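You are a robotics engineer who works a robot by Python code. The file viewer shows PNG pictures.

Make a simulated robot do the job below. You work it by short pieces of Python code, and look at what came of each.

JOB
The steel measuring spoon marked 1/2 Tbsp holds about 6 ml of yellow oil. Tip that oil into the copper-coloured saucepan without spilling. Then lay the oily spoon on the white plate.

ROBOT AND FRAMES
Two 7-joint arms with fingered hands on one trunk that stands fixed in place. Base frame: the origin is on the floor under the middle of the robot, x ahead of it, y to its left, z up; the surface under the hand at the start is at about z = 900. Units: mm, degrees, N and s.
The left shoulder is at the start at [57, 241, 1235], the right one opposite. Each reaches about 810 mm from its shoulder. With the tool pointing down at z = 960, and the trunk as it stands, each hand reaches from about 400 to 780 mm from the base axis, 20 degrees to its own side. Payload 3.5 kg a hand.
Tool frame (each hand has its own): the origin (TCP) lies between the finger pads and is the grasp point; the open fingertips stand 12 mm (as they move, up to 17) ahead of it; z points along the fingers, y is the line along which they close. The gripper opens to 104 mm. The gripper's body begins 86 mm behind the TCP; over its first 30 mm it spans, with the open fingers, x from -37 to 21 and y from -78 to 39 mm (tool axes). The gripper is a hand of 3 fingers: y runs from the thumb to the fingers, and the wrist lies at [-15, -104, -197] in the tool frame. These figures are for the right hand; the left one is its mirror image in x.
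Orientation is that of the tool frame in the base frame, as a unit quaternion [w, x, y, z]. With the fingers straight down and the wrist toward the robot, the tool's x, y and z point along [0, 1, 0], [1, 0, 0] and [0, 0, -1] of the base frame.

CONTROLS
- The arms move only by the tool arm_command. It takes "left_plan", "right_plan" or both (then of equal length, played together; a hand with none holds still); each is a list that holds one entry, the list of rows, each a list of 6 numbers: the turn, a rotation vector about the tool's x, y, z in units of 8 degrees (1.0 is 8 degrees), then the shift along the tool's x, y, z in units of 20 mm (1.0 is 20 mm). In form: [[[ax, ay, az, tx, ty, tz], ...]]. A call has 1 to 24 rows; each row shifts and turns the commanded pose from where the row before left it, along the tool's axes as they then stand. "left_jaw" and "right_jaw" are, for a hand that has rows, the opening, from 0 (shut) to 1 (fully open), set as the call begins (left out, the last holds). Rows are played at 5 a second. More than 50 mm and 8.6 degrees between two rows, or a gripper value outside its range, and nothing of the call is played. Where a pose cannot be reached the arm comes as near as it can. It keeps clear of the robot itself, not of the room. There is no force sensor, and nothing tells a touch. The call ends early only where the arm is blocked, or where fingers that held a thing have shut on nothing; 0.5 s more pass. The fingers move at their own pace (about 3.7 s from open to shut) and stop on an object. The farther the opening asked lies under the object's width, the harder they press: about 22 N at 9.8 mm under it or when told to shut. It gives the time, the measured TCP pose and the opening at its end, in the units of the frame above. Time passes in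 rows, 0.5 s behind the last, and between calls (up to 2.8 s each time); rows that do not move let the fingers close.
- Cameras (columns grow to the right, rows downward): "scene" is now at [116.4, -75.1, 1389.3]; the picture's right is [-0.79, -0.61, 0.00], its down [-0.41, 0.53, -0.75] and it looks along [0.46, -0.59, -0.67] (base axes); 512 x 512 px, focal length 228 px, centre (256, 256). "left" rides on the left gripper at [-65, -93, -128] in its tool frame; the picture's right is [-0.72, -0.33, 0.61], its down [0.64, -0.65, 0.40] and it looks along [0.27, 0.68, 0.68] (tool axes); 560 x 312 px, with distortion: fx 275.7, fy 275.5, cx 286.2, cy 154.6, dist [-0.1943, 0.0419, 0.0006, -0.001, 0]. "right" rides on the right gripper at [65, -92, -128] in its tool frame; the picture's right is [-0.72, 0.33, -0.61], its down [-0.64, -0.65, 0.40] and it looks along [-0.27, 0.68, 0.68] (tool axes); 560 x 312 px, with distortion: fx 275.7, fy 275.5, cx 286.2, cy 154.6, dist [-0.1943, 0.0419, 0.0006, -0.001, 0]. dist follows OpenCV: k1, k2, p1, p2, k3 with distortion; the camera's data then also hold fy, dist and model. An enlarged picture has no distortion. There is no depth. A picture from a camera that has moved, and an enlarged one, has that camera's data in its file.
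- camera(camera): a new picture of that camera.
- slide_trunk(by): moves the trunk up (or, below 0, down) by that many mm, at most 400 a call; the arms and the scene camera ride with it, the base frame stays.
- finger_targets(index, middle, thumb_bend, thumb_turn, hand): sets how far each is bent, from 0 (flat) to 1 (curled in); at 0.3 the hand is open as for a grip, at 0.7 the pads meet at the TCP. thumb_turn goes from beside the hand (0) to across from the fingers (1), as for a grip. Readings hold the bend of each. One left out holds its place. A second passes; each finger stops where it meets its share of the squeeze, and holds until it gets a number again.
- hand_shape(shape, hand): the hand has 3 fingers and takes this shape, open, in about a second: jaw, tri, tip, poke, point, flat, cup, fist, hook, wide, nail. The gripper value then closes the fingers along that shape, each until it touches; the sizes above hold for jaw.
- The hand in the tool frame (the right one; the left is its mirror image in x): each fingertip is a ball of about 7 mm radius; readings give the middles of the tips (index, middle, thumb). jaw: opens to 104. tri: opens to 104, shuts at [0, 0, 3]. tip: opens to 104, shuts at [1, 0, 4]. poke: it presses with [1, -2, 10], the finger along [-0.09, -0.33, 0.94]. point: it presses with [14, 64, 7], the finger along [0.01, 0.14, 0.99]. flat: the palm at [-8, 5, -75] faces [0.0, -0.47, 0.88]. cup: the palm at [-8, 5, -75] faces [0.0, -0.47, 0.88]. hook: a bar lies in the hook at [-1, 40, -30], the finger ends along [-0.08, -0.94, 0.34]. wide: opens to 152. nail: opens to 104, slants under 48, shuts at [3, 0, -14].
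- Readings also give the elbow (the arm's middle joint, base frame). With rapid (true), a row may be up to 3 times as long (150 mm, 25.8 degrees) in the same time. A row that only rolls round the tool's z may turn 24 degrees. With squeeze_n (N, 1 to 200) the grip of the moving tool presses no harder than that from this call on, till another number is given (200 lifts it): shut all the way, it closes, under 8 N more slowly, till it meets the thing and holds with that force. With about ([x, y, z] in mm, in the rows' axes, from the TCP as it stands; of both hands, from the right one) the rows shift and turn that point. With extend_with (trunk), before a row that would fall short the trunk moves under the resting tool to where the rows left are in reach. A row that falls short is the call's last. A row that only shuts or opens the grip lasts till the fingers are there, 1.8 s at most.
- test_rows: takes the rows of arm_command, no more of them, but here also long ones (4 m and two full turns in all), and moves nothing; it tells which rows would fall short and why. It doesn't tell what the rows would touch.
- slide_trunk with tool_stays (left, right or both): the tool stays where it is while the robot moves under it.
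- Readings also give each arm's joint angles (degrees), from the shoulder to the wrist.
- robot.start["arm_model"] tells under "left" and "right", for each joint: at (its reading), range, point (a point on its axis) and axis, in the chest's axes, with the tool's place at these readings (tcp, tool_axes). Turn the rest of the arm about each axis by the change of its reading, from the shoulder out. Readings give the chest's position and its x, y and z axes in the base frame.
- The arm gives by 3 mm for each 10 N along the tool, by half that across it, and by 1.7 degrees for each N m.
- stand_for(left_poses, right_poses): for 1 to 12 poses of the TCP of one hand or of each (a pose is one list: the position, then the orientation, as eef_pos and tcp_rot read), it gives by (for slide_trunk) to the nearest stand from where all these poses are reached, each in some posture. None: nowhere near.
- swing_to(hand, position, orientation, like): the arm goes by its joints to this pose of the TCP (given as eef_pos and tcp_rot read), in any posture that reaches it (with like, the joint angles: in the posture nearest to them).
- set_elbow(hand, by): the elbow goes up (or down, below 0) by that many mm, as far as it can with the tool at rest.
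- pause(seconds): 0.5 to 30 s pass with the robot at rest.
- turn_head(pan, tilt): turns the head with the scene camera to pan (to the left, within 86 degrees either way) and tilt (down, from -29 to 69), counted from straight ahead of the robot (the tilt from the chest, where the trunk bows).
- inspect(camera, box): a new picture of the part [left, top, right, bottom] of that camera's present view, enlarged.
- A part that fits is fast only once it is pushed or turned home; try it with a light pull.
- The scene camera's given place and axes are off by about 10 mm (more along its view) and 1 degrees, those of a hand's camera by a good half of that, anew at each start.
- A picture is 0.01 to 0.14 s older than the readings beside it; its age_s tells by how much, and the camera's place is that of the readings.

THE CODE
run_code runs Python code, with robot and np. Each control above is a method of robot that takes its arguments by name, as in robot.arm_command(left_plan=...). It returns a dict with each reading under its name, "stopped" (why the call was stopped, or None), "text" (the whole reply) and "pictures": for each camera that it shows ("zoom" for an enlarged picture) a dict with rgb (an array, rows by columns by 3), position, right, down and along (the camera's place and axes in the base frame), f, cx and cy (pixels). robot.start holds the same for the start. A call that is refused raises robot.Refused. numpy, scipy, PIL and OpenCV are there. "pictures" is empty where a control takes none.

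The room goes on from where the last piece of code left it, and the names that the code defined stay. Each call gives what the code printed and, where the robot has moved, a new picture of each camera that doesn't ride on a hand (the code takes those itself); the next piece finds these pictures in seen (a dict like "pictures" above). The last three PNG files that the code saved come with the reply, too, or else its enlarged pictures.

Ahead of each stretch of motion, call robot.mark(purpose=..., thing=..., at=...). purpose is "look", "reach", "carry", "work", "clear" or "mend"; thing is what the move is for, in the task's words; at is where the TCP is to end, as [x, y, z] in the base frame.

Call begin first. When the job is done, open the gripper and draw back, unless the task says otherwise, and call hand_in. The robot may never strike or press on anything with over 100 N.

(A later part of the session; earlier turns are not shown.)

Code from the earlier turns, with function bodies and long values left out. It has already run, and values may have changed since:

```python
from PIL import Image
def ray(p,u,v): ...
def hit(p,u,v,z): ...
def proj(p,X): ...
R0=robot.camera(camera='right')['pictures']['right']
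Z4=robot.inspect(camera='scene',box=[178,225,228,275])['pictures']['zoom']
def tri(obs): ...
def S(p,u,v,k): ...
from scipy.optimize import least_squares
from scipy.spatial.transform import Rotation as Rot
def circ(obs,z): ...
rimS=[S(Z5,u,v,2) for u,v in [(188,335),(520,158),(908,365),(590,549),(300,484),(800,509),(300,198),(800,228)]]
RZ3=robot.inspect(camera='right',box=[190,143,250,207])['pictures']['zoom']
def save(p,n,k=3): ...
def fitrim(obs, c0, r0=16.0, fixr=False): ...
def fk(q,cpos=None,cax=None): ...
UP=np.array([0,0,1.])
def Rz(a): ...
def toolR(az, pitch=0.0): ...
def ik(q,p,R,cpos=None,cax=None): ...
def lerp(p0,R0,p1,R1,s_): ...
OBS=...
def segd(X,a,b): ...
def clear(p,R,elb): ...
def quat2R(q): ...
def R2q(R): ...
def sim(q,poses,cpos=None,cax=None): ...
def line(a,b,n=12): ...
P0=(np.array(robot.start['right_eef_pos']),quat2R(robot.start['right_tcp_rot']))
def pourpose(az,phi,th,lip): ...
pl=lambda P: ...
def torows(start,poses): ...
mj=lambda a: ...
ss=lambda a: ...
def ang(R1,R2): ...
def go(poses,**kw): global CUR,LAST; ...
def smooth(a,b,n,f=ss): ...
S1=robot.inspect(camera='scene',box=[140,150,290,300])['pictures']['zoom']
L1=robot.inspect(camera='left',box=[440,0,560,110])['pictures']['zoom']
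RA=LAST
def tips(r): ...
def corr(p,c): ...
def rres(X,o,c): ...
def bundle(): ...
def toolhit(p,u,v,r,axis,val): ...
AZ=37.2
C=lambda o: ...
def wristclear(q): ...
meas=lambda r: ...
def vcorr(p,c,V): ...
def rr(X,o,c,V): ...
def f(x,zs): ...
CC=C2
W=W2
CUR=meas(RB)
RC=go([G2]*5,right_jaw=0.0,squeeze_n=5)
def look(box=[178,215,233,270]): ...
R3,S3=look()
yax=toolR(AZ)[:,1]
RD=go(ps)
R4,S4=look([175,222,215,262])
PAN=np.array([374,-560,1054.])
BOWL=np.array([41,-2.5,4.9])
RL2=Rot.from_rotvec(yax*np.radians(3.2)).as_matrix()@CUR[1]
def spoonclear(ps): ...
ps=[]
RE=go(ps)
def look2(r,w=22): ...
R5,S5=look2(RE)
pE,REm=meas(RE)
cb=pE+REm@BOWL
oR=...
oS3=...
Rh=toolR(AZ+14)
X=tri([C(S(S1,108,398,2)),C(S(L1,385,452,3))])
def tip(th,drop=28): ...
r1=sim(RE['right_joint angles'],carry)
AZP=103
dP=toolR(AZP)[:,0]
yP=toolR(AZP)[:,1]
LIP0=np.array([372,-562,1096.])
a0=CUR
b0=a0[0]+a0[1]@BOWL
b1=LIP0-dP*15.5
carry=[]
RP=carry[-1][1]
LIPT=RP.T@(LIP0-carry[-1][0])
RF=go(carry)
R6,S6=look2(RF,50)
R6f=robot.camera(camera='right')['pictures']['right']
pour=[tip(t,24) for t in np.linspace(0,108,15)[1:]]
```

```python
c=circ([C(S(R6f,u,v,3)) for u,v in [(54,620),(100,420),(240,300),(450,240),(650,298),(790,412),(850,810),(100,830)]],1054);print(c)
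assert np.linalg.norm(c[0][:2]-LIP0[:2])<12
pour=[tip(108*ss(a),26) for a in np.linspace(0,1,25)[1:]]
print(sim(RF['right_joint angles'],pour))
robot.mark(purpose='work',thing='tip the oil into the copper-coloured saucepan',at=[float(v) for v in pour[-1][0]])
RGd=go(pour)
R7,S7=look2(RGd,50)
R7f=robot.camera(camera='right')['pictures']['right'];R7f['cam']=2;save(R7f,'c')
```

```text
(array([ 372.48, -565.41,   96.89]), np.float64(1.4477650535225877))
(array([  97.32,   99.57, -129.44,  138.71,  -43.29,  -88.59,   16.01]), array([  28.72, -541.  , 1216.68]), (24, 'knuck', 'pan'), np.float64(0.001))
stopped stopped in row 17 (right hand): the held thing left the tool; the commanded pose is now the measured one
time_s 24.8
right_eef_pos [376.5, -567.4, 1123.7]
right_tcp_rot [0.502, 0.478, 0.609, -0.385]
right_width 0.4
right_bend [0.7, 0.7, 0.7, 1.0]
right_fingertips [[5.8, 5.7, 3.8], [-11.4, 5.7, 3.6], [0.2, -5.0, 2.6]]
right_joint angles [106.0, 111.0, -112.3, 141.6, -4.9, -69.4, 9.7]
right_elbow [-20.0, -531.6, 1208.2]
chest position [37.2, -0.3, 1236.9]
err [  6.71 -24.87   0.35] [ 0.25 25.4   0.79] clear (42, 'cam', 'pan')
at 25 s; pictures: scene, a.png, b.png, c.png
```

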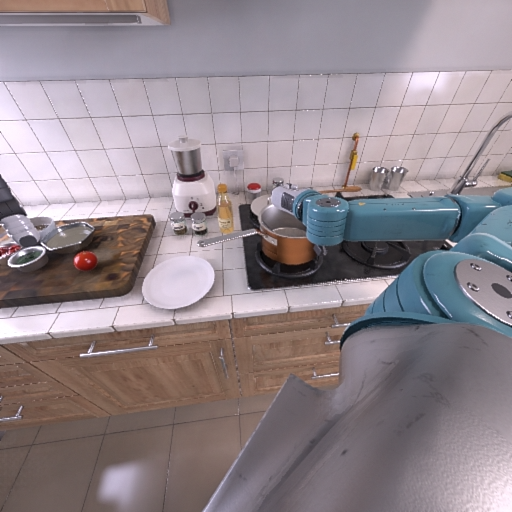

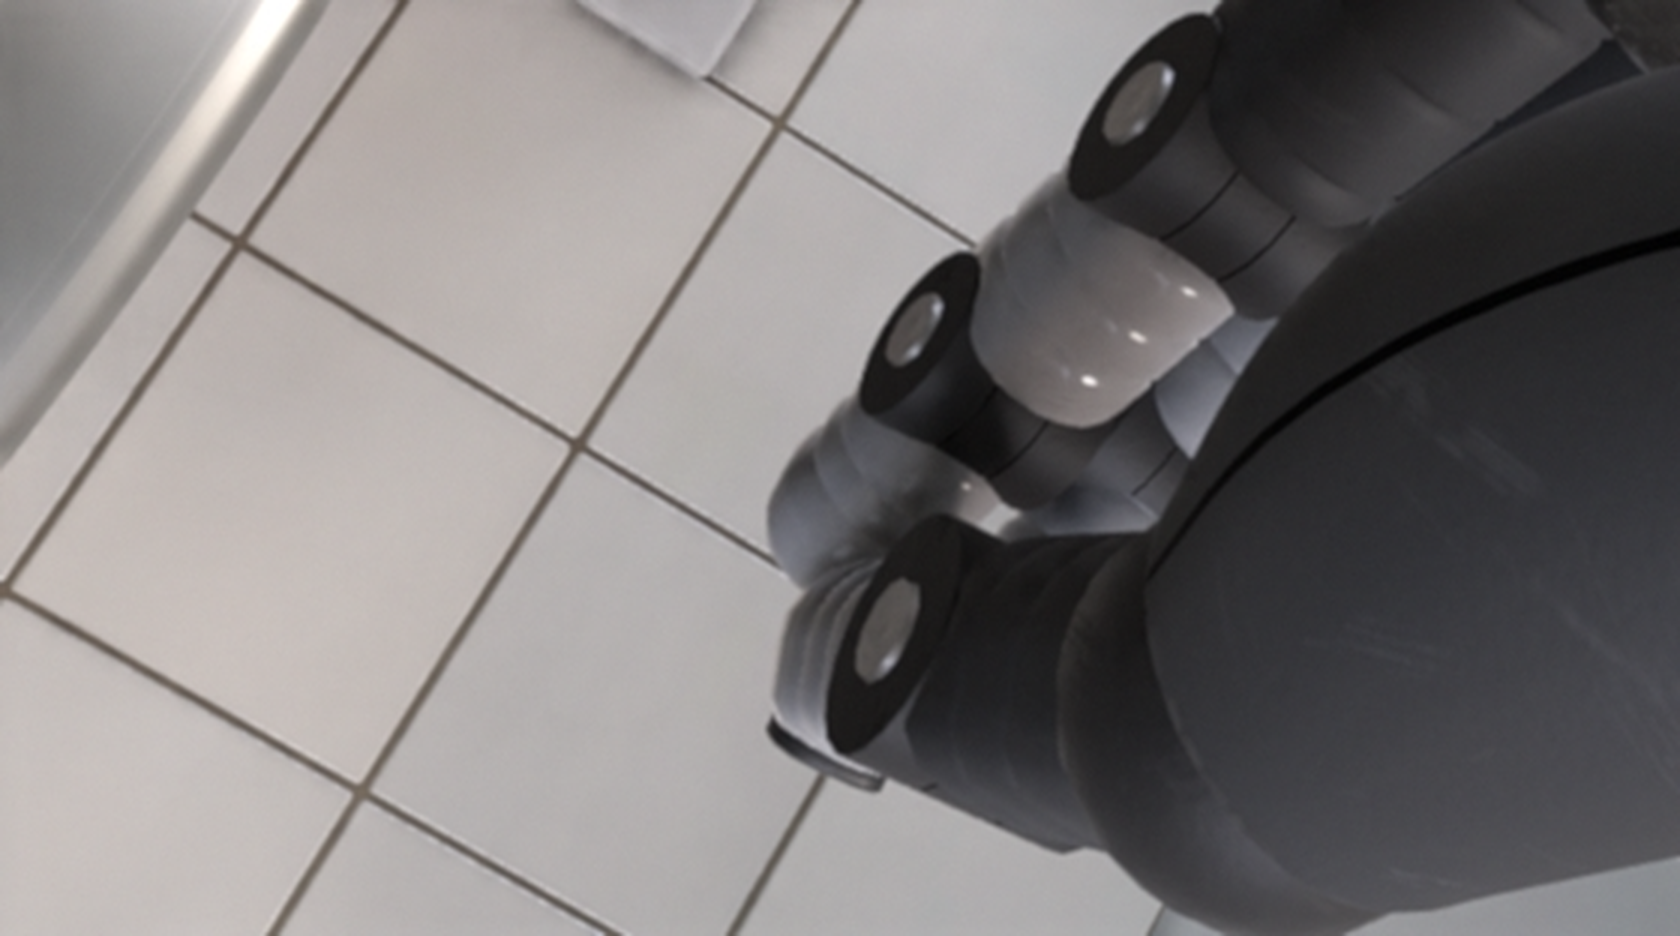

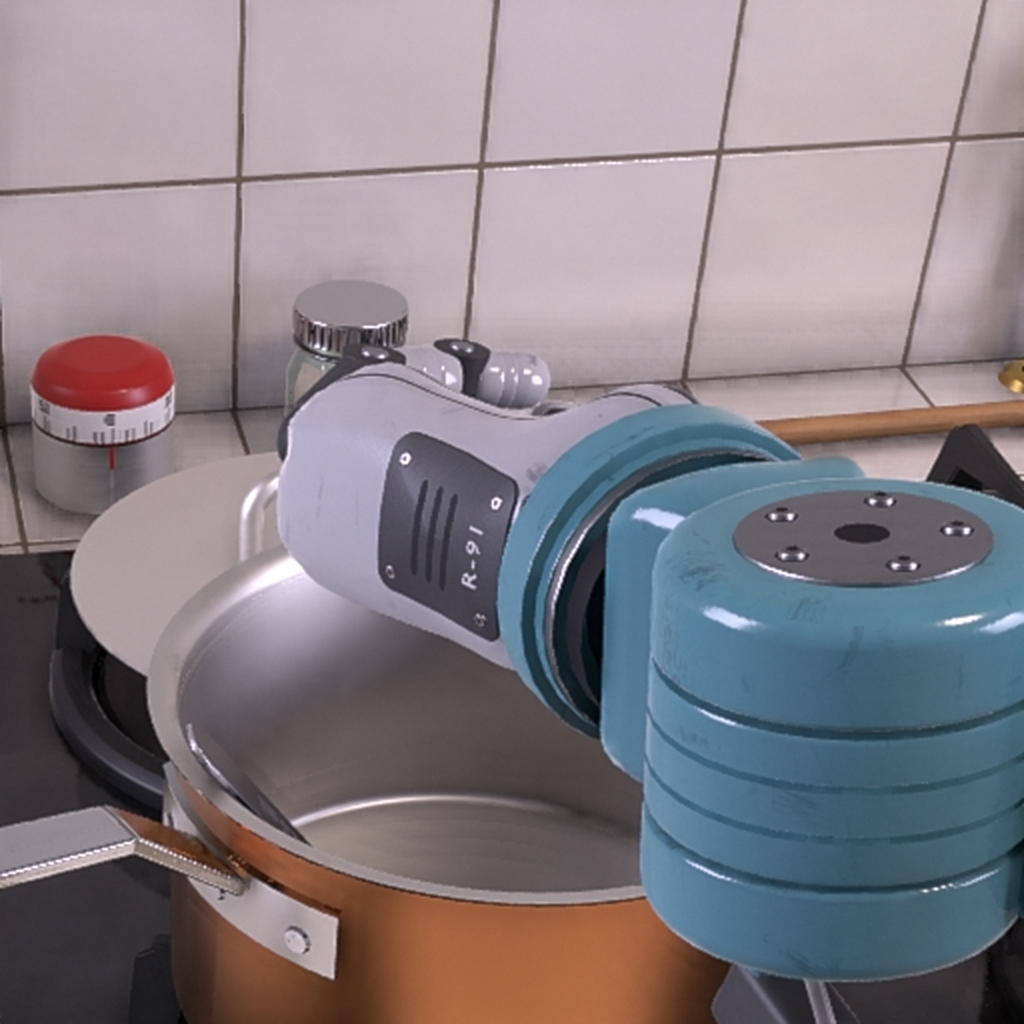

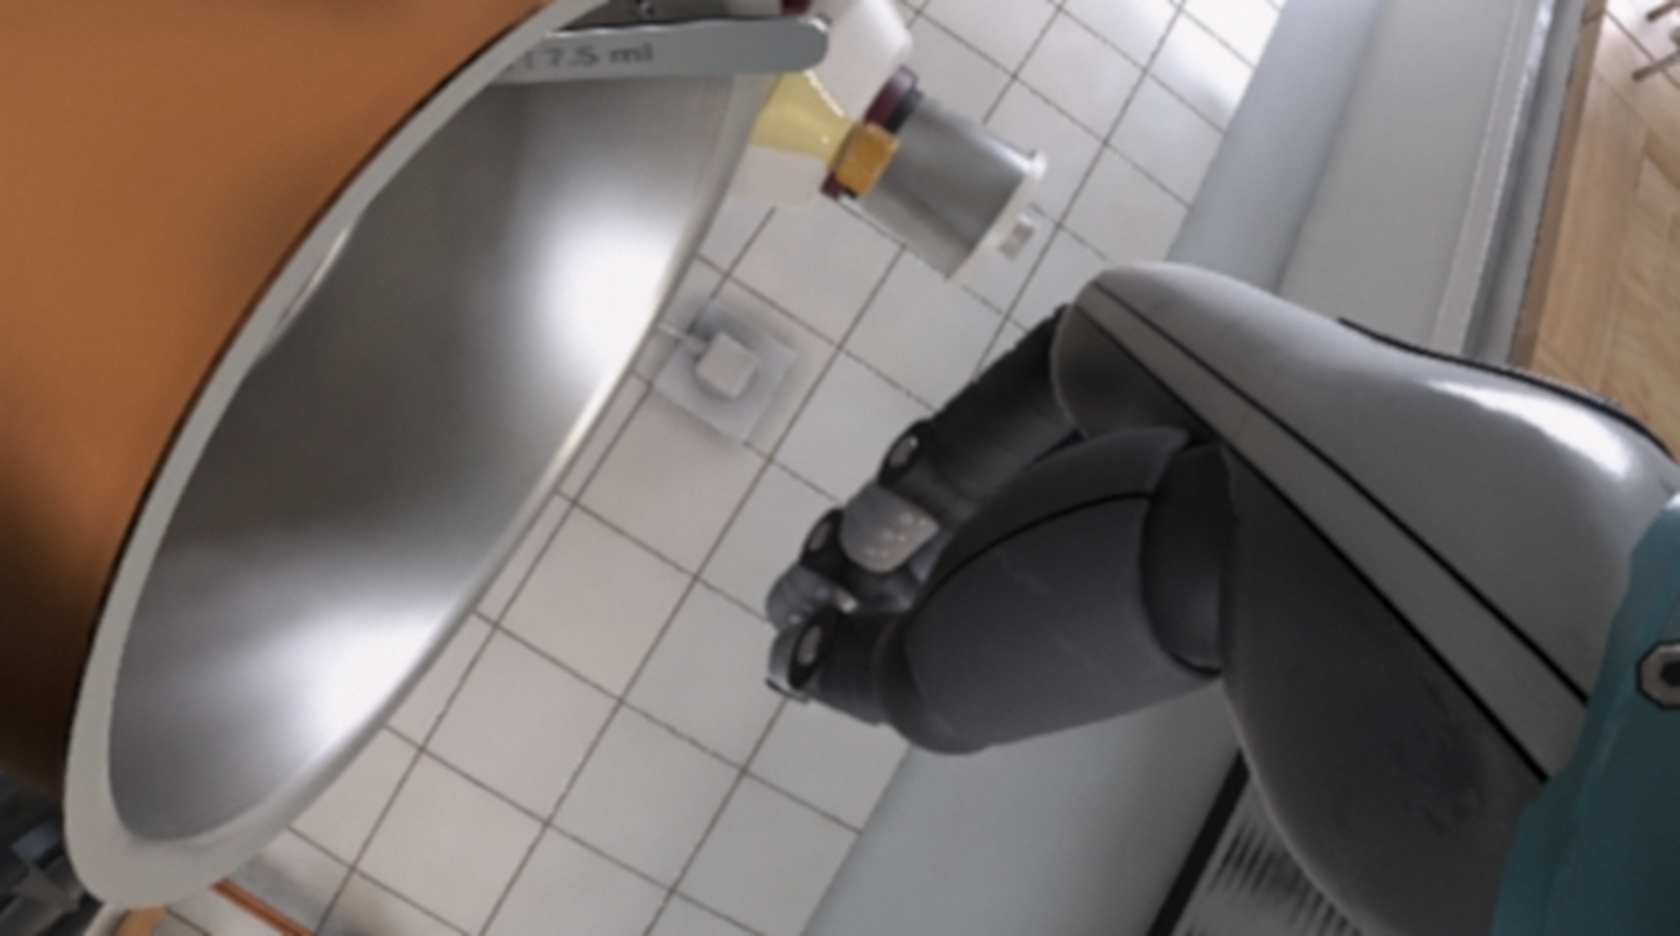

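```python
CUR=meas(RGd)
rr_=robot.camera(camera='right');R8=rr_['pictures']['right'];R8['cam']=2;save(R8,'a')
S8=robot.inspect(camera='scene',box=[250,205,295,250])['pictures']['zoom'];S8['cam']=0;save(S8,'b',2)
R8z=robot.inspect(camera='right',box=[140,0,300,70])['pictures']['zoom'];R8z['cam']=2;save(R8z,'c')
print(rr_['text'])
```

```text
taken
at 25 s; pictures: a.png, b.png, c.png
```

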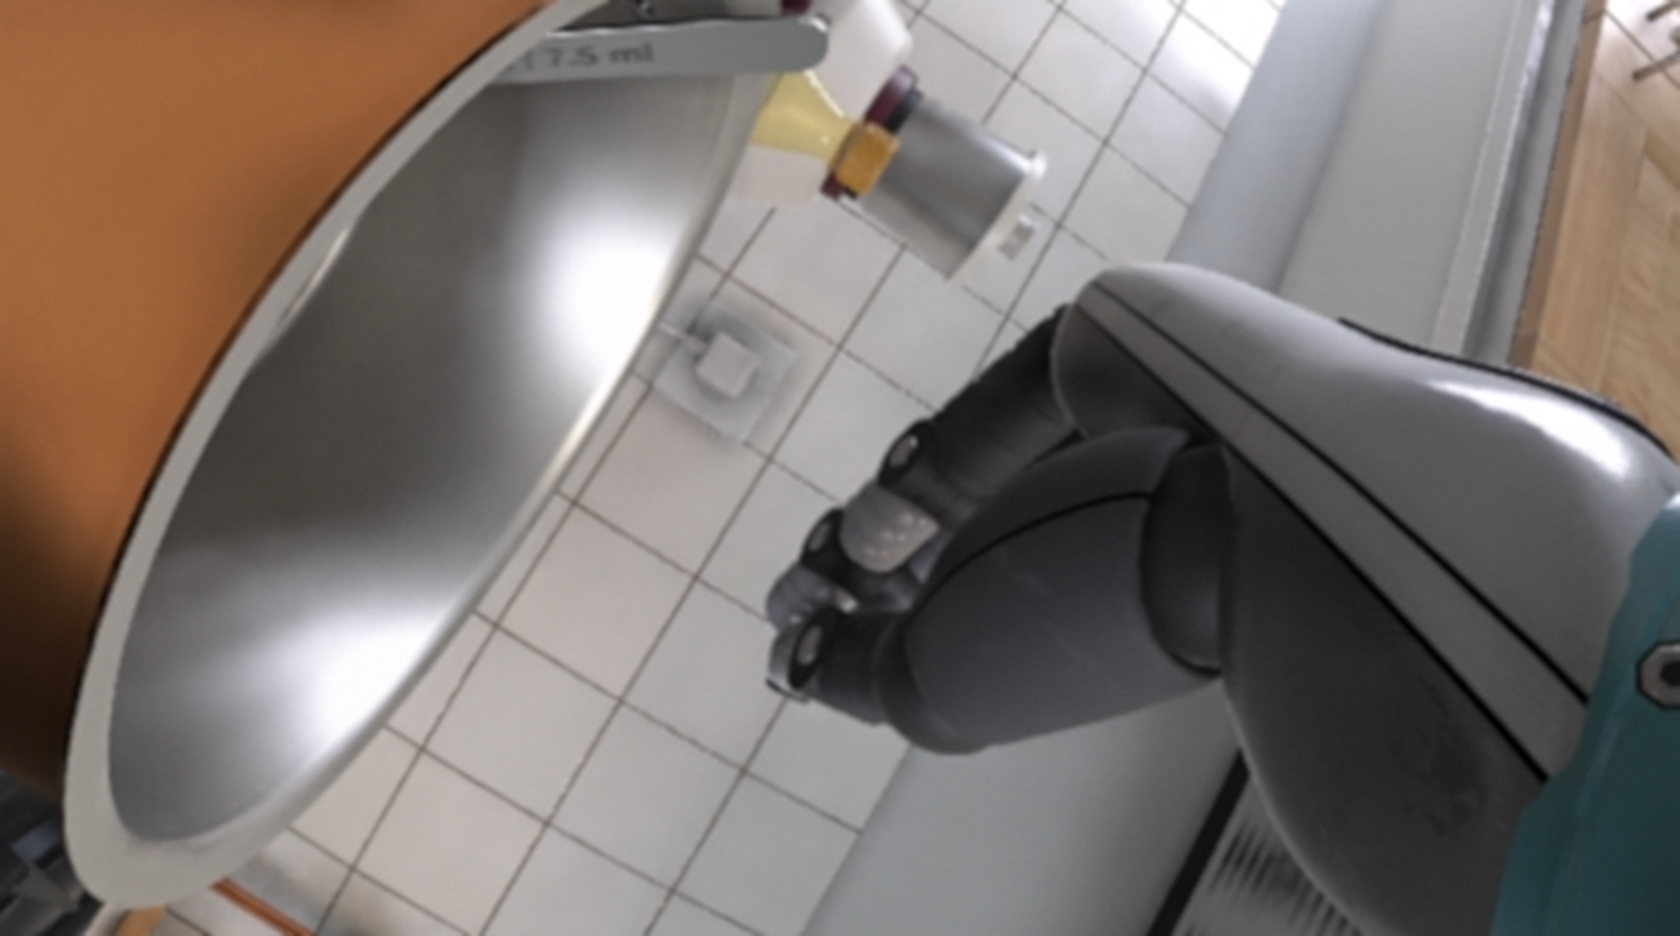

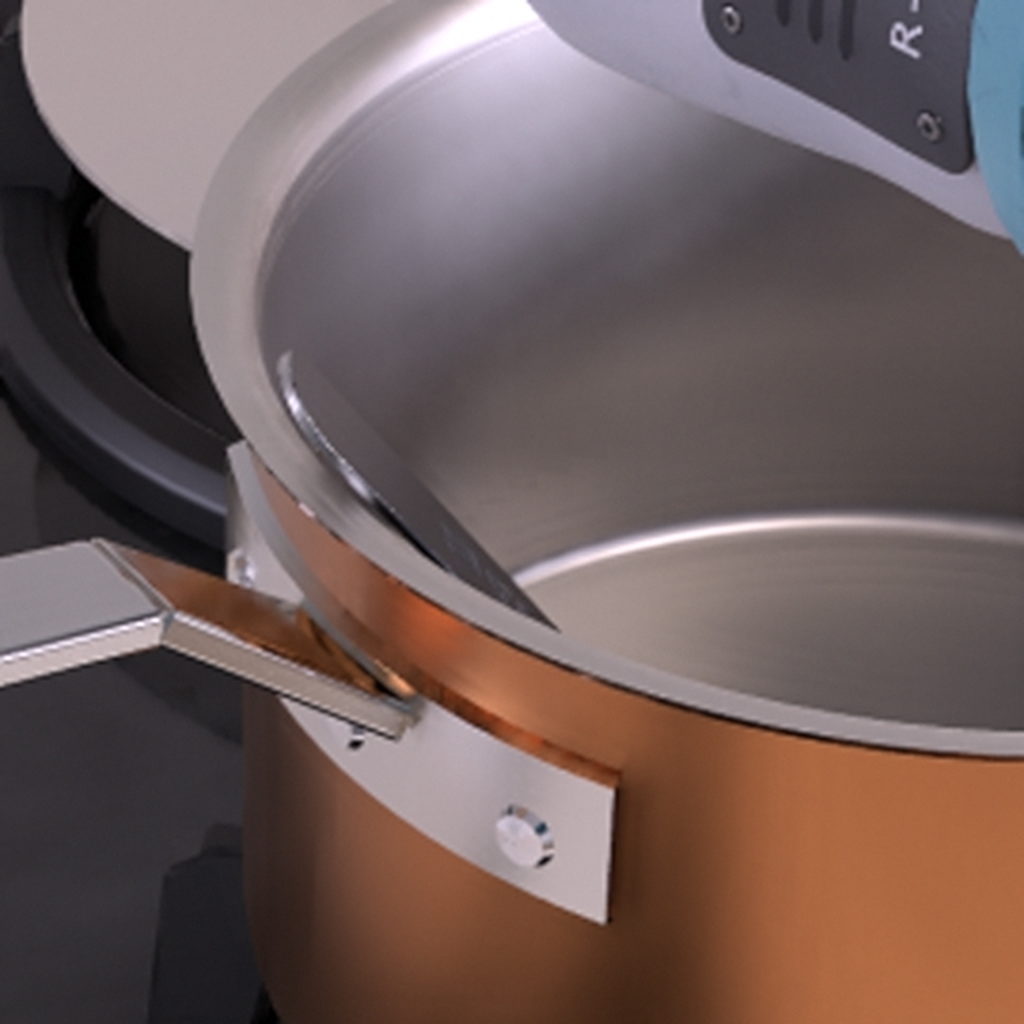

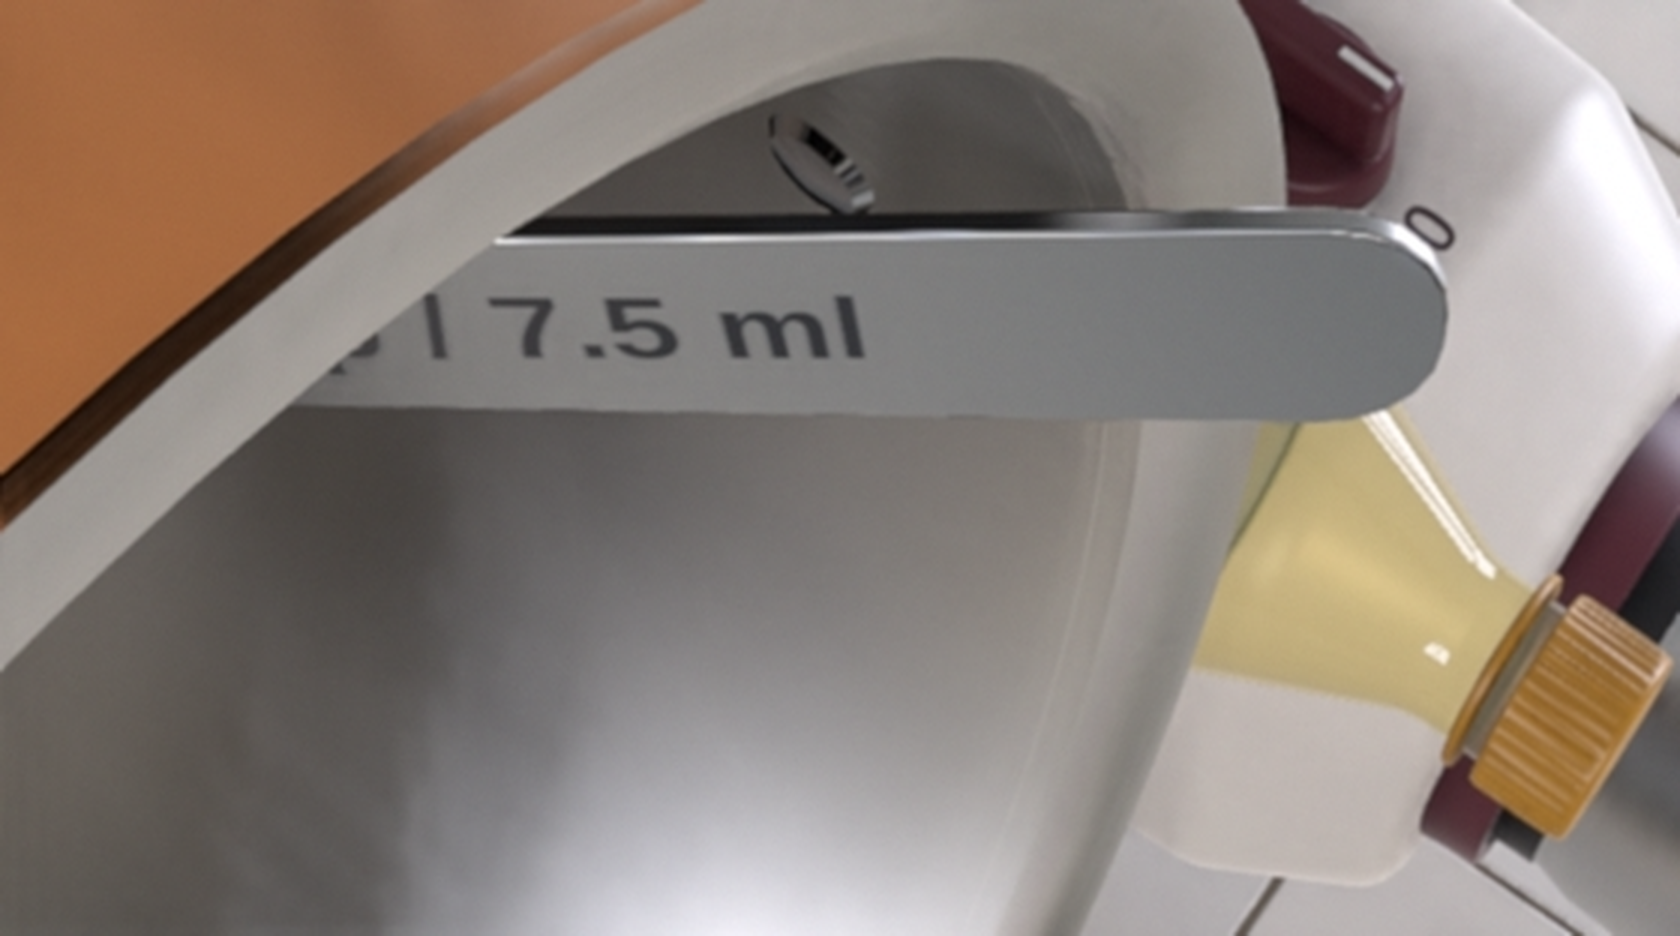

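```python
# spoon frame on the counter: x toward the handle end, z = face normal
sx=W['end']-W['bowl'];sx/=np.linalg.norm(sx);sy=np.cross(UP,sx);sy/=np.linalg.norm(sy);sz=np.cross(sx,sy);RS=np.c_[sx,sy,sz]
def onspoon(o):
    a,d=ray(*C(o));return RS.T@(a+d*((W['bowl']-a)@sz)/(d@sz)-W['bowl'])
F={}
for n,o1,o2 in [('ltop',(718,484),(861,648)),('lbot',(716,507),(834,648)),('7bot',(610,497),(831,546)),('dot',(631,497),(833,564)),('end',(922,517),(848,842))]:
    a,b=onspoon(S(Z4,*o1,2)),onspoon(S(RZ3,*o2,3));F[n]=(a+b)/2;print(n,a,b)
for uv in [(804,800),(890,800),(802,600),(881,600)]: print(onspoon(S(RZ3,*uv,3)))
obsF={'ltop':(852,296),'lbot':(860,358),'7bot':(529,358),'dot':(592,352),'end':(1446,318)}
hw=lambda x:5.5+(x-15)*(7.85-5.5)/(110.5-15)
def edge_res(o,T,R,sgn):
    a,d=ray(*C(o));A=T+R@[20,sgn*hw(20),0];B=T+R@[110,sgn*hw(110),0];n=np.cross(B-A,d);return (A-a)@n/np.linalg.norm(n)
ARC=np.array([[110.5+7.85*np.cos(t),7.85*np.sin(t),0] for t in np.linspace(-1.57,1.57,200)])
def arc_res(o,T,R):
    a,d=ray(*C(o));v=ARC@R.T+T-a;return np.linalg.norm(v-np.outer(v@d,d),axis=1).min()
def fs(x):
    T=x[:3];R=Rot.from_rotvec(x[3:]).as_matrix();out=[]
    for n,uv in obsF.items(): out+=list(rres(T+R@F[n],S(R8z,*uv,3),CC))
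    out+=[2*edge_res(S(R8z,u,v,3),T,R,sg) for u,v,sg in[(520,242,1),(1300,231,1),(320,405,-1),(1280,422,-1)]]
    out+=[.7*edge_res(S(S8,u,v,2),T,R,sg) for u,v,sg in[(345,465,1),(440,562,1),(555,624,-1),(430,490,-1)]]
    out+=[.7*arc_res(S(S8,u,v,2),T,R) for u,v in[(290,353),(287,385)]]
    return out
xx=np.array([.3,.45,.84]);xx/=np.linalg.norm(xx);zz=np.array([-.47,-.7,.54]);zz-=xx*(zz@xx);zz/=np.linalg.norm(zz)
r=least_squares(fs,np.r_[390,-530,968,Rot.from_matrix(np.c_[xx,np.cross(zz,xx),zz]).as_rotvec()])
TS=r.x[:3];RSp=Rot.from_rotvec(r.x[3:]).as_matrix();END=TS+RSp@[118.3,0,0]
print(r.fun,TS,RSp,END,sep='\n');print('incl',np.degrees(np.arcsin(RSp[2,0])),'az',np.degrees(np.arctan2(RSp[1,0],RSp[0,0])),'face az',np.degrees(np.arctan2(-RSp[1,2],-RSp[0,2])))
rim8=[C(S(R8z,u,v,3)) for u,v in[(1245,20),(1283,170),(1230,550),(1170,740),(1090,925)]]
rim6=[C(S(R6f,u,v,3)) for u,v in [(54,620),(100,420),(240,300),(450,240),(650,298),(790,412),(850,810),(100,830)]]
rimS8=[C(S(S8,u,v,2)) for u,v in[(191,280),(225,150),(380,8),(250,452),(400,580),(620,692),(950,755)]]
rim8+= [C(S(R8,u,v,3)) for u,v in[(65,800),(200,400),(400,125),(380,730),(560,490)]]
for z in (1050,1052,1054,1056): print(z,circ(rim8,z),circ(rim6,z),circ(rimS8+[C(o) for o in rimS],z))
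```

```text
ltop [84.51  3.78  0.  ] [85.55  1.93  0.  ]
lbot [85.11 -1.99  0.  ] [85.73 -3.08 -0.  ]
7bot [67.81 -1.94  0.  ] [67.92 -3.04 -0.  ]
dot [71.15 -1.46  0.  ] [71.07 -2.77  0.  ]
end [118.53   0.25   0.  ] [118.83  -1.64   0.  ]
[111.83  -9.38   0.  ]
[111.64   6.34   0.  ]
[77.63 -8.69  0.  ]
[76.98  5.98  0.  ]
[ 0.16  0.19  0.28  0.14  0.01  0.38 -0.01 -0.08  0.05 -0.01 -0.14  0.1
  0.04 -0.86  1.1   0.34 -0.68 -0.31  0.06  1.16  0.57 -0.02  0.81  2.46
  0.11]
[ 359.7  -530.68  972.97]
[[ 0.48 -0.67 -0.56]
 [ 0.44  0.74 -0.51]
 [ 0.76 -0.    0.66]]
[ 416.78 -478.25 1062.35]
incl 49.07283558121823 az 42.56819009448791 face az 42.1114007074579
1050 (array([ 373.06, -563.54,   97.61]), np.float64(1.16694086863329)) (array([ 374.42, -564.97,   99.06]), np.float64(1.48018563943711)) (array([ 375.95, -567.61,   98.86]), np.float64(0.8363241376640076))
1052 (array([ 367.  , -557.72,   92.6 ]), np.float64(1.1070691328646234)) (array([ 373.45, -565.19,   97.97]), np.float64(1.4639753466694714)) (array([ 374.44, -564.77,   98.29]), np.float64(0.8285945173012408))
1054 (array([ 360.94, -551.89,   87.59]), np.float64(1.0471973988752126)) (array([ 372.48, -565.41,   96.89]), np.float64(1.4477650535225877)) (array([ 372.93, -561.93,   97.73]), np.float64(0.8208648678364199))
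1056 (array([ 354.88, -546.07,   82.58]), np.float64(0.9873256623430962)) (array([ 371.51, -565.63,   95.8 ]), np.float64(1.4315547594865876)) (array([ 371.43, -559.1 ,   97.17]), np.float64(0.8131351890487224))
at 25 s; pictures: none, as the robot has not moved
```

```python
pF,RFm=meas(RF)
for n,a,b in [('pip',(447,369),(1156,38)),('dip',(466,459),(940,263)),('ip',(618,459),(841,735)),('bowl',(503,562),(436,326))]:
    X=tri([C(S(S6,*a,2)),C(S(R6,*b,3))]);print(n,RFm.T@(X[0]-pF),X[1])
for n,u,v,x in [('tmcp',683,335,0),('tmcpR',727,335,0),('tmid',685,230,0),('tmidR',744,230,0),('tmidL',624,230,0),('tbase',703,160,0),('knuck',462,185,6),('knuckL',434,185,6),('midpip',412,343,-3),('midpipL',386,343,-3),('itip',490,506,6),('ttip',578,512,0),('thenar',800,160,0),('flange',900,92,0),('cam',1000,50,66)]: print(n,toolhit(S6,u/2,v/2,RF,0,x))
for z in (957,962): print(circ([C(S(R6f,u,v,3)) for u,v in[(168,700),(220,540),(420,445),(560,477),(703,700),(650,880)]],z))
print(circ([C(S(R6f,u,v,3)) for u,v in[(110,600),(165,440),(420,298),(600,335),(130,770)]],1044))
for nm,P,r_,uv in [('R3',R3,RC,(865,565)),('R4',R4,RD,(858,567)),('R5',R5,RE,(860,570)),('R6',R6,RF,(848,578))]: print(nm,toolhit(P,uv[0]/3,uv[1]/3,r_,1,-1))
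oR=[C(S(R6,u,v,3)) for u,v in [(222,295),(245,205),(315,142),(410,119),(505,143),(585,203),(635,285),(649,360),(630,440),(588,494),(480,533),(400,521),(305,468),(245,385)]]
r=fitrim(oR,pF+RFm@BOWL);Rh=toolR(AZP);print(r,r[1]@Rh[:2,0],r[1]@Rh[:2,1])
Image.fromarray(S6['rgb']).crop((200,190,340,330)).resize((1120,1120),Image.BICUBIC).save('a.png')
```

```text
pip [ 17.5   26.64 -35.37] [0.01 0.01]
dip [ 15.18  18.42 -11.26] [0.03 0.03]
ip [  9.19 -21.63 -17.57] [0.5 0.5]
bowl [41.42 -3.22  3.38] [0.6 0.6]
tmcp [  0.  -29.9 -50.1]
tmcpR [  0.   -41.02 -52.28]
tmid [  0.   -25.07 -76.05]
tmidR [  0.   -39.62 -78.62]
tmidL [  0.    -9.69 -73.33]
tbase [  0.   -26.06 -93.33]
knuck [  6.   32.8 -78.9]
knuckL [  6.    40.27 -77.64]
midpip [ -3.    43.3  -32.58]
midpipL [ -3.    50.72 -31.12]
itip [ 6.   12.1   4.33]
ttip [  0.   -11.25   3.03]
thenar [  0.   -49.37 -97.16]
flange [   0.    -68.76 -115.9 ]
cam [  66.    -94.19 -142.77]
(array([ 372.55, -567.05,   87.54]), np.float64(1.1625603275007848))
(array([ 370.98, -567.38,   85.96]), np.float64(1.1414706406843464))
(array([ 369.19, -565.34,   86.28]), np.float64(0.8194434659879022))
R3 [ 6.25 -1.    0.04]
R4 [ 5.41 -1.    2.29]
R5 [ 6.66 -1.   -2.93]
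R6 [ 5.81 -1.    0.65]
(array([ 375.82, -577.29]), array([ 0.33, -1.03]), np.float64(16.06313663188881), np.float64(0.1483373196418576)) -1.073339702816257 0.08992004164865278
at 25 s; pictures: a.png
```

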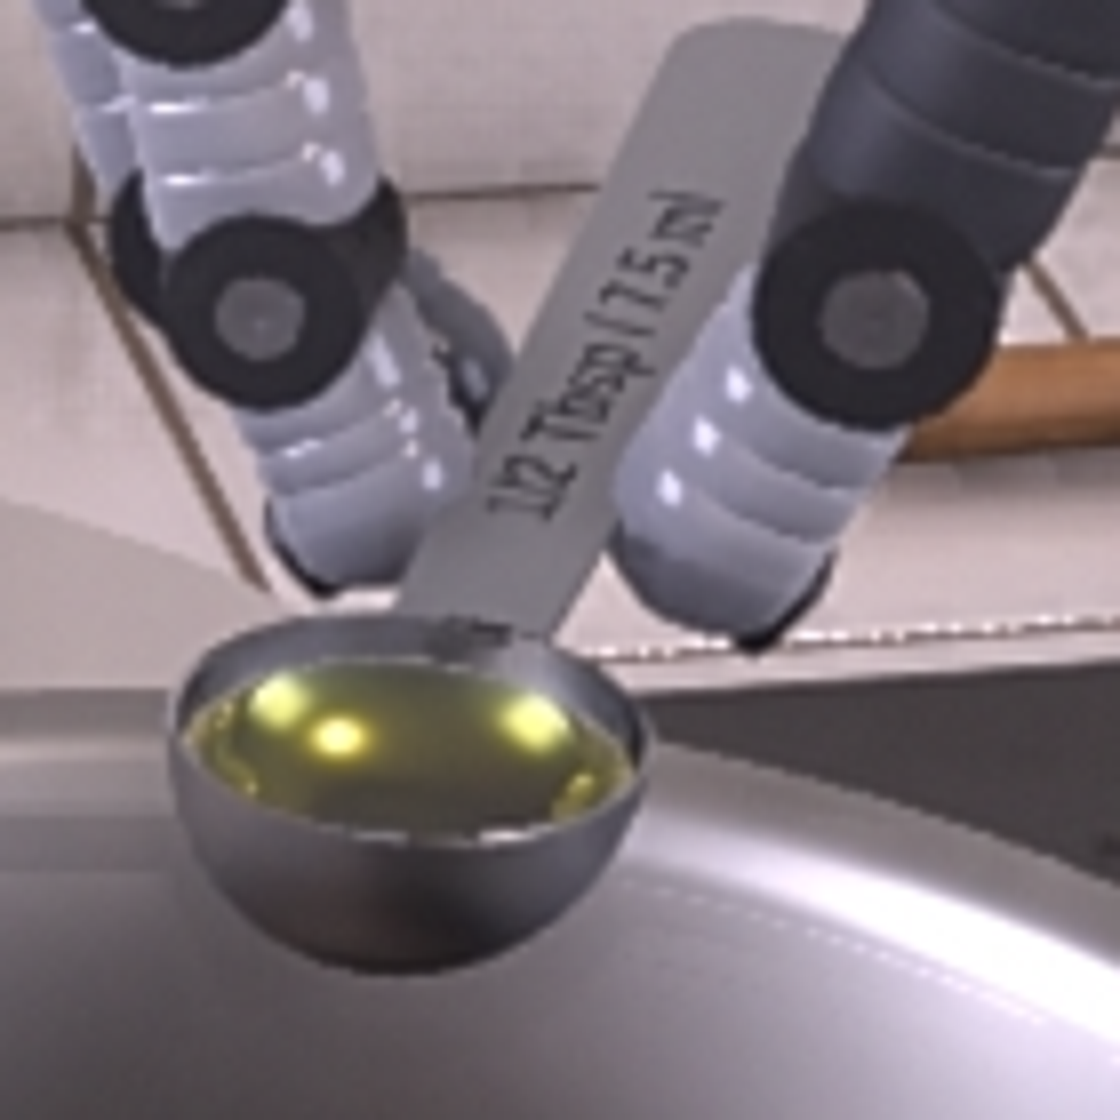

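```python
Rt0=P0[1]
def toolcam(p):
    q=dict(p);q['position']=Rt0.T@(R0['position']-P0[0])
    for k in('right','down','along'): q[k]=Rt0.T@R0[k]
    q['cam']=2;return corr(q,CC)
for nm,P,uv in [('R3',R3,(865,565)),('R4',R4,(858,567)),('R5',R5,(860,570)),('R6',R6,(848,578))]:
    o,d=ray(toolcam(P),uv[0]/3,uv[1]/3);print(nm,o+d*(-1-o[1])/d[1])
PAN=np.array([373.5,-565,1051.])
def handpts(w):
    e=(w-8)/2
    ch={'i':[((6,11+e,3.5),7.3),((7.5,18.5+1.05*e,-11),9),((9,26.6+e,-35),10),((11,29,-78),11)],
    'm':[((-11,12+e,3.5),7.3),((-11,25+1.05*e,-8),9),((-11,41+.9*e,-32),10),((-11,33,-80),11)],
    't':[((0,-12-e,3),8.5),((0,-22-1.05*e,-18),11),((0,-30-.8*e,-50),12),((0,-25-.4*e,-76),15),((0,-26,-93),15)],
    'p1':[((8,25,-88),14),((5,-50,-118),22),((-15,-71,-153),38),((-15,-104,-197),46)],
    'p2':[((-24,25,-88),14),((-24,-50,-120),20)],
    'c':[((66,-96,-133),18),((69,-107,-148),18),((0,-80,-150),12)]}
    P=[];r=[];nm=[]
    for k,c in ch.items():
        for j,((a,ra),(b,rb)) in enumerate(zip(c[:-1],c[1:])):
            for u in np.linspace(0,1,7): P.append(np.array(a)*(1-u)+np.array(b)*u);r.append(ra*(1-u)+rb*u);nm.append(k+str(j))
    return np.array(P),np.array(r),nm
def pansdf(X):
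    r=np.linalg.norm(X[:,:2]-PAN[:2],axis=1);z=X[:,2]
    wall=np.hypot(np.maximum(abs(r-88.5)-2.5,0),np.maximum(z-1047,0))
    lip=np.hypot(np.maximum(abs(r-94)-4,0),np.maximum(abs(z-1050)-1,0))
    fl=np.where(r<91,z-957,z-940)
    hd=np.linalg.norm(X[:,None]-OBS['handle'][None],axis=2).min(1)
    return np.minimum.reduce([wall,lip,fl,hd])
def hclear(p,R,w):
    P,r,nm=handpts(w);d=pansdf(p+P@R.T)-r;i=d.argmin();return round(float(d[i]),1),nm[i]
def grasp2(s_,rho,dl=0):
    xs,ys,n=RSp.T;c,sn=np.cos(np.radians(rho)),np.sin(np.radians(rho))
    z=-(n*c-ys*sn);R=np.c_[xs,np.cross(z,xs),z]@Rot.from_euler('y',dl,degrees=True).as_matrix()
    return TS+xs*s_-n*.7-R@[0,0,3.3],R
for s_ in (40,50,60,70):
    for rho in (0,20,30,40,50):
        print(s_,rho,[(dl,hclear(*grasp2(s_,rho,dl),20)) for dl in (0,-10,-20)])
print(grasp2(50,35,-10))
```

```text
R3 [ 6.   -1.   -0.06]
R4 [ 6.11 -1.    0.73]
R5 [ 5.8  -1.    0.89]
R6 [ 5.61 -1.    2.74]
40 0 [(0, (-9.5, 'p20')), (-10, (4.0, 't1')), (-20, (3.0, 't1'))]
40 20 [(0, (1.0, 'p20')), (-10, (15.2, 't0')), (-20, (15.2, 't0'))]
40 30 [(0, (3.6, 'p20')), (-10, (17.6, 't0')), (-20, (17.5, 't0'))]
40 40 [(0, (4.6, 'p20')), (-10, (20.1, 't0')), (-20, (20.1, 't0'))]
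40 50 [(0, (1.5, 'p20')), (-10, (16.3, 'p10')), (-20, (13.7, 'p10'))]
50 0 [(0, (-0.7, 'p20')), (-10, (3.7, 't1')), (-20, (2.1, 't1'))]
50 20 [(0, (9.8, 'p20')), (-10, (11.3, 't0')), (-20, (11.3, 't0'))]
50 30 [(0, (13.4, 'p20')), (-10, (13.7, 't0')), (-20, (13.7, 't0'))]
50 40 [(0, (14.5, 'p20')), (-10, (15.5, 'i0')), (-20, (14.9, 'i0'))]
50 50 [(0, (11.1, 'p20')), (-10, (13.3, 'i0')), (-20, (10.9, 'i2'))]
60 0 [(0, (1.9, 't0')), (-10, (0.6, 't0')), (-20, (-1.1, 't0'))]
60 20 [(0, (7.1, 't0')), (-10, (7.0, 't0')), (-20, (7.0, 't0'))]
60 30 [(0, (9.5, 't0')), (-10, (9.5, 't0')), (-20, (9.4, 't0'))]
60 40 [(0, (10.1, 'i0')), (-10, (9.4, 'i0')), (-20, (8.8, 'i0'))]
60 50 [(0, (7.9, 'i0')), (-10, (7.2, 'i0')), (-20, (5.4, 'i1'))]
70 0 [(0, (-1.8, 't0')), (-10, (-3.1, 't0')), (-20, (-5.0, 't0'))]
70 20 [(0, (2.4, 't0')), (-10, (2.4, 't0')), (-20, (2.4, 't0'))]
70 30 [(0, (4.9, 't0')), (-10, (4.9, 't0')), (-20, (4.8, 'i0'))]
70 40 [(0, (3.8, 'i0')), (-10, (3.1, 'i0')), (-20, (2.6, 'i0'))]
70 50 [(0, (1.7, 'i0')), (-10, (1.0, 'i0')), (-20, (-1.1, 'i1'))]
(array([ 384.25, -510.64, 1012.48]), array([[ 0.49,  0.87, -0.01],
       [ 0.58, -0.32,  0.75],
       [ 0.65, -0.37, -0.66]]))
at 25 s; pictures: none, as the robot has not moved
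```

```python
G3=grasp2(52,45,-8)
print(hclear(*G3,24),np.linalg.norm(ang(CUR[1],G3[1])))
Rmid=lerp(*CUR,*G3,0.62)[1];print(Rmid)
MID=(np.array([384,-572,1100.]),Rmid)
ps=smooth(CUR,MID,16)
print(min(hclear(*P,24) for P in ps),max(np.linalg.norm(r[:3])*8 for r in torows(CUR,ps)))
PRE3=(G3[0]-G3[1][:,2]*40,G3[1])
t=robot.test_rows(right_plan=[torows(CUR,ps[3::4]+line(MID,PRE3,4)+[G3])]);print(t['text'])
print(sim(RGd['right_joint angles'],ps+line(MID,PRE3)+line(PRE3,G3)))
assert 'every row' in t['text'] and min(hclear(*P,24) for P in ps)[0]>15
robot.mark(purpose='mend',thing='steel measuring spoon',at=[float(v) for v in MID[0]])
RH=go(ps,right_jaw=0.24)
R9=robot.camera(camera='right')['pictures']['right'];R9['cam']=2;save(R9,'a')
uv=np.array([proj(corr(R9,CC),X) for X in (TS,END)]);print(uv)
bx=[max(0,int(uv[:,0].min()-30)),max(0,int(uv[:,1].min()-20)),int(uv[:,0].max()+30),min(312,int(uv[:,1].max()+30))]
R9z=robot.inspect(camera='right',box=bx)['pictures']['zoom'];R9z['cam']=2;save(R9z,'b')
S9=robot.inspect(camera='scene',box=[250,205,295,250])['pictures']['zoom'];S9['cam']=0;save(S9,'c',2)
```

```text
(12.8, 'i0') 137.3239218680495
[[ 0.18  0.97 -0.17]
 [ 0.98 -0.17  0.05]
 [ 0.02 -0.18 -0.98]]
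(56.5, 'm0') 8.305076122704182
every row is in reach
right fingertips at the last pose, as now bent (base frame): [[392.0, -504.0, 1014.0], [384.0, -514.0, 1003.0], [380.0, -507.0, 1015.0]]
(array([ 108.19,   92.65, -116.03,   73.12,  138.11,  -68.81,    5.19]), array([  70.81, -542.38, 1225.8 ]), (0, 'knuck', 'pan'), np.float64(0.001))
stopped None
time_s 28.3
right_eef_pos [382.6, -571.3, 1101.7]
right_tcp_rot [-0.076, 0.764, 0.638, -0.053]
right_width 23.4
right_bend [0.6, 0.61, 0.61, 1.0]
right_fingertips [[5.4, 19.2, 4.4], [-10.9, 20.4, 4.4], [0.0, -21.0, 2.9]]
right_joint angles [118.4, 97.2, -94.4, 95.9, 85.8, -81.7, 9.0]
right_elbow [53.4, -543.6, 1228.3]
chest position [37.4, -0.3, 1236.8]
err [-1.4  0.7  1.7] [ 0.36 -0.12  0.08] clear (64, 'fing', 'pan')
[[163.5  230.11]
 [153.85 115.51]]
at 28 s; pictures: scene, a.png, b.png, c.png
```

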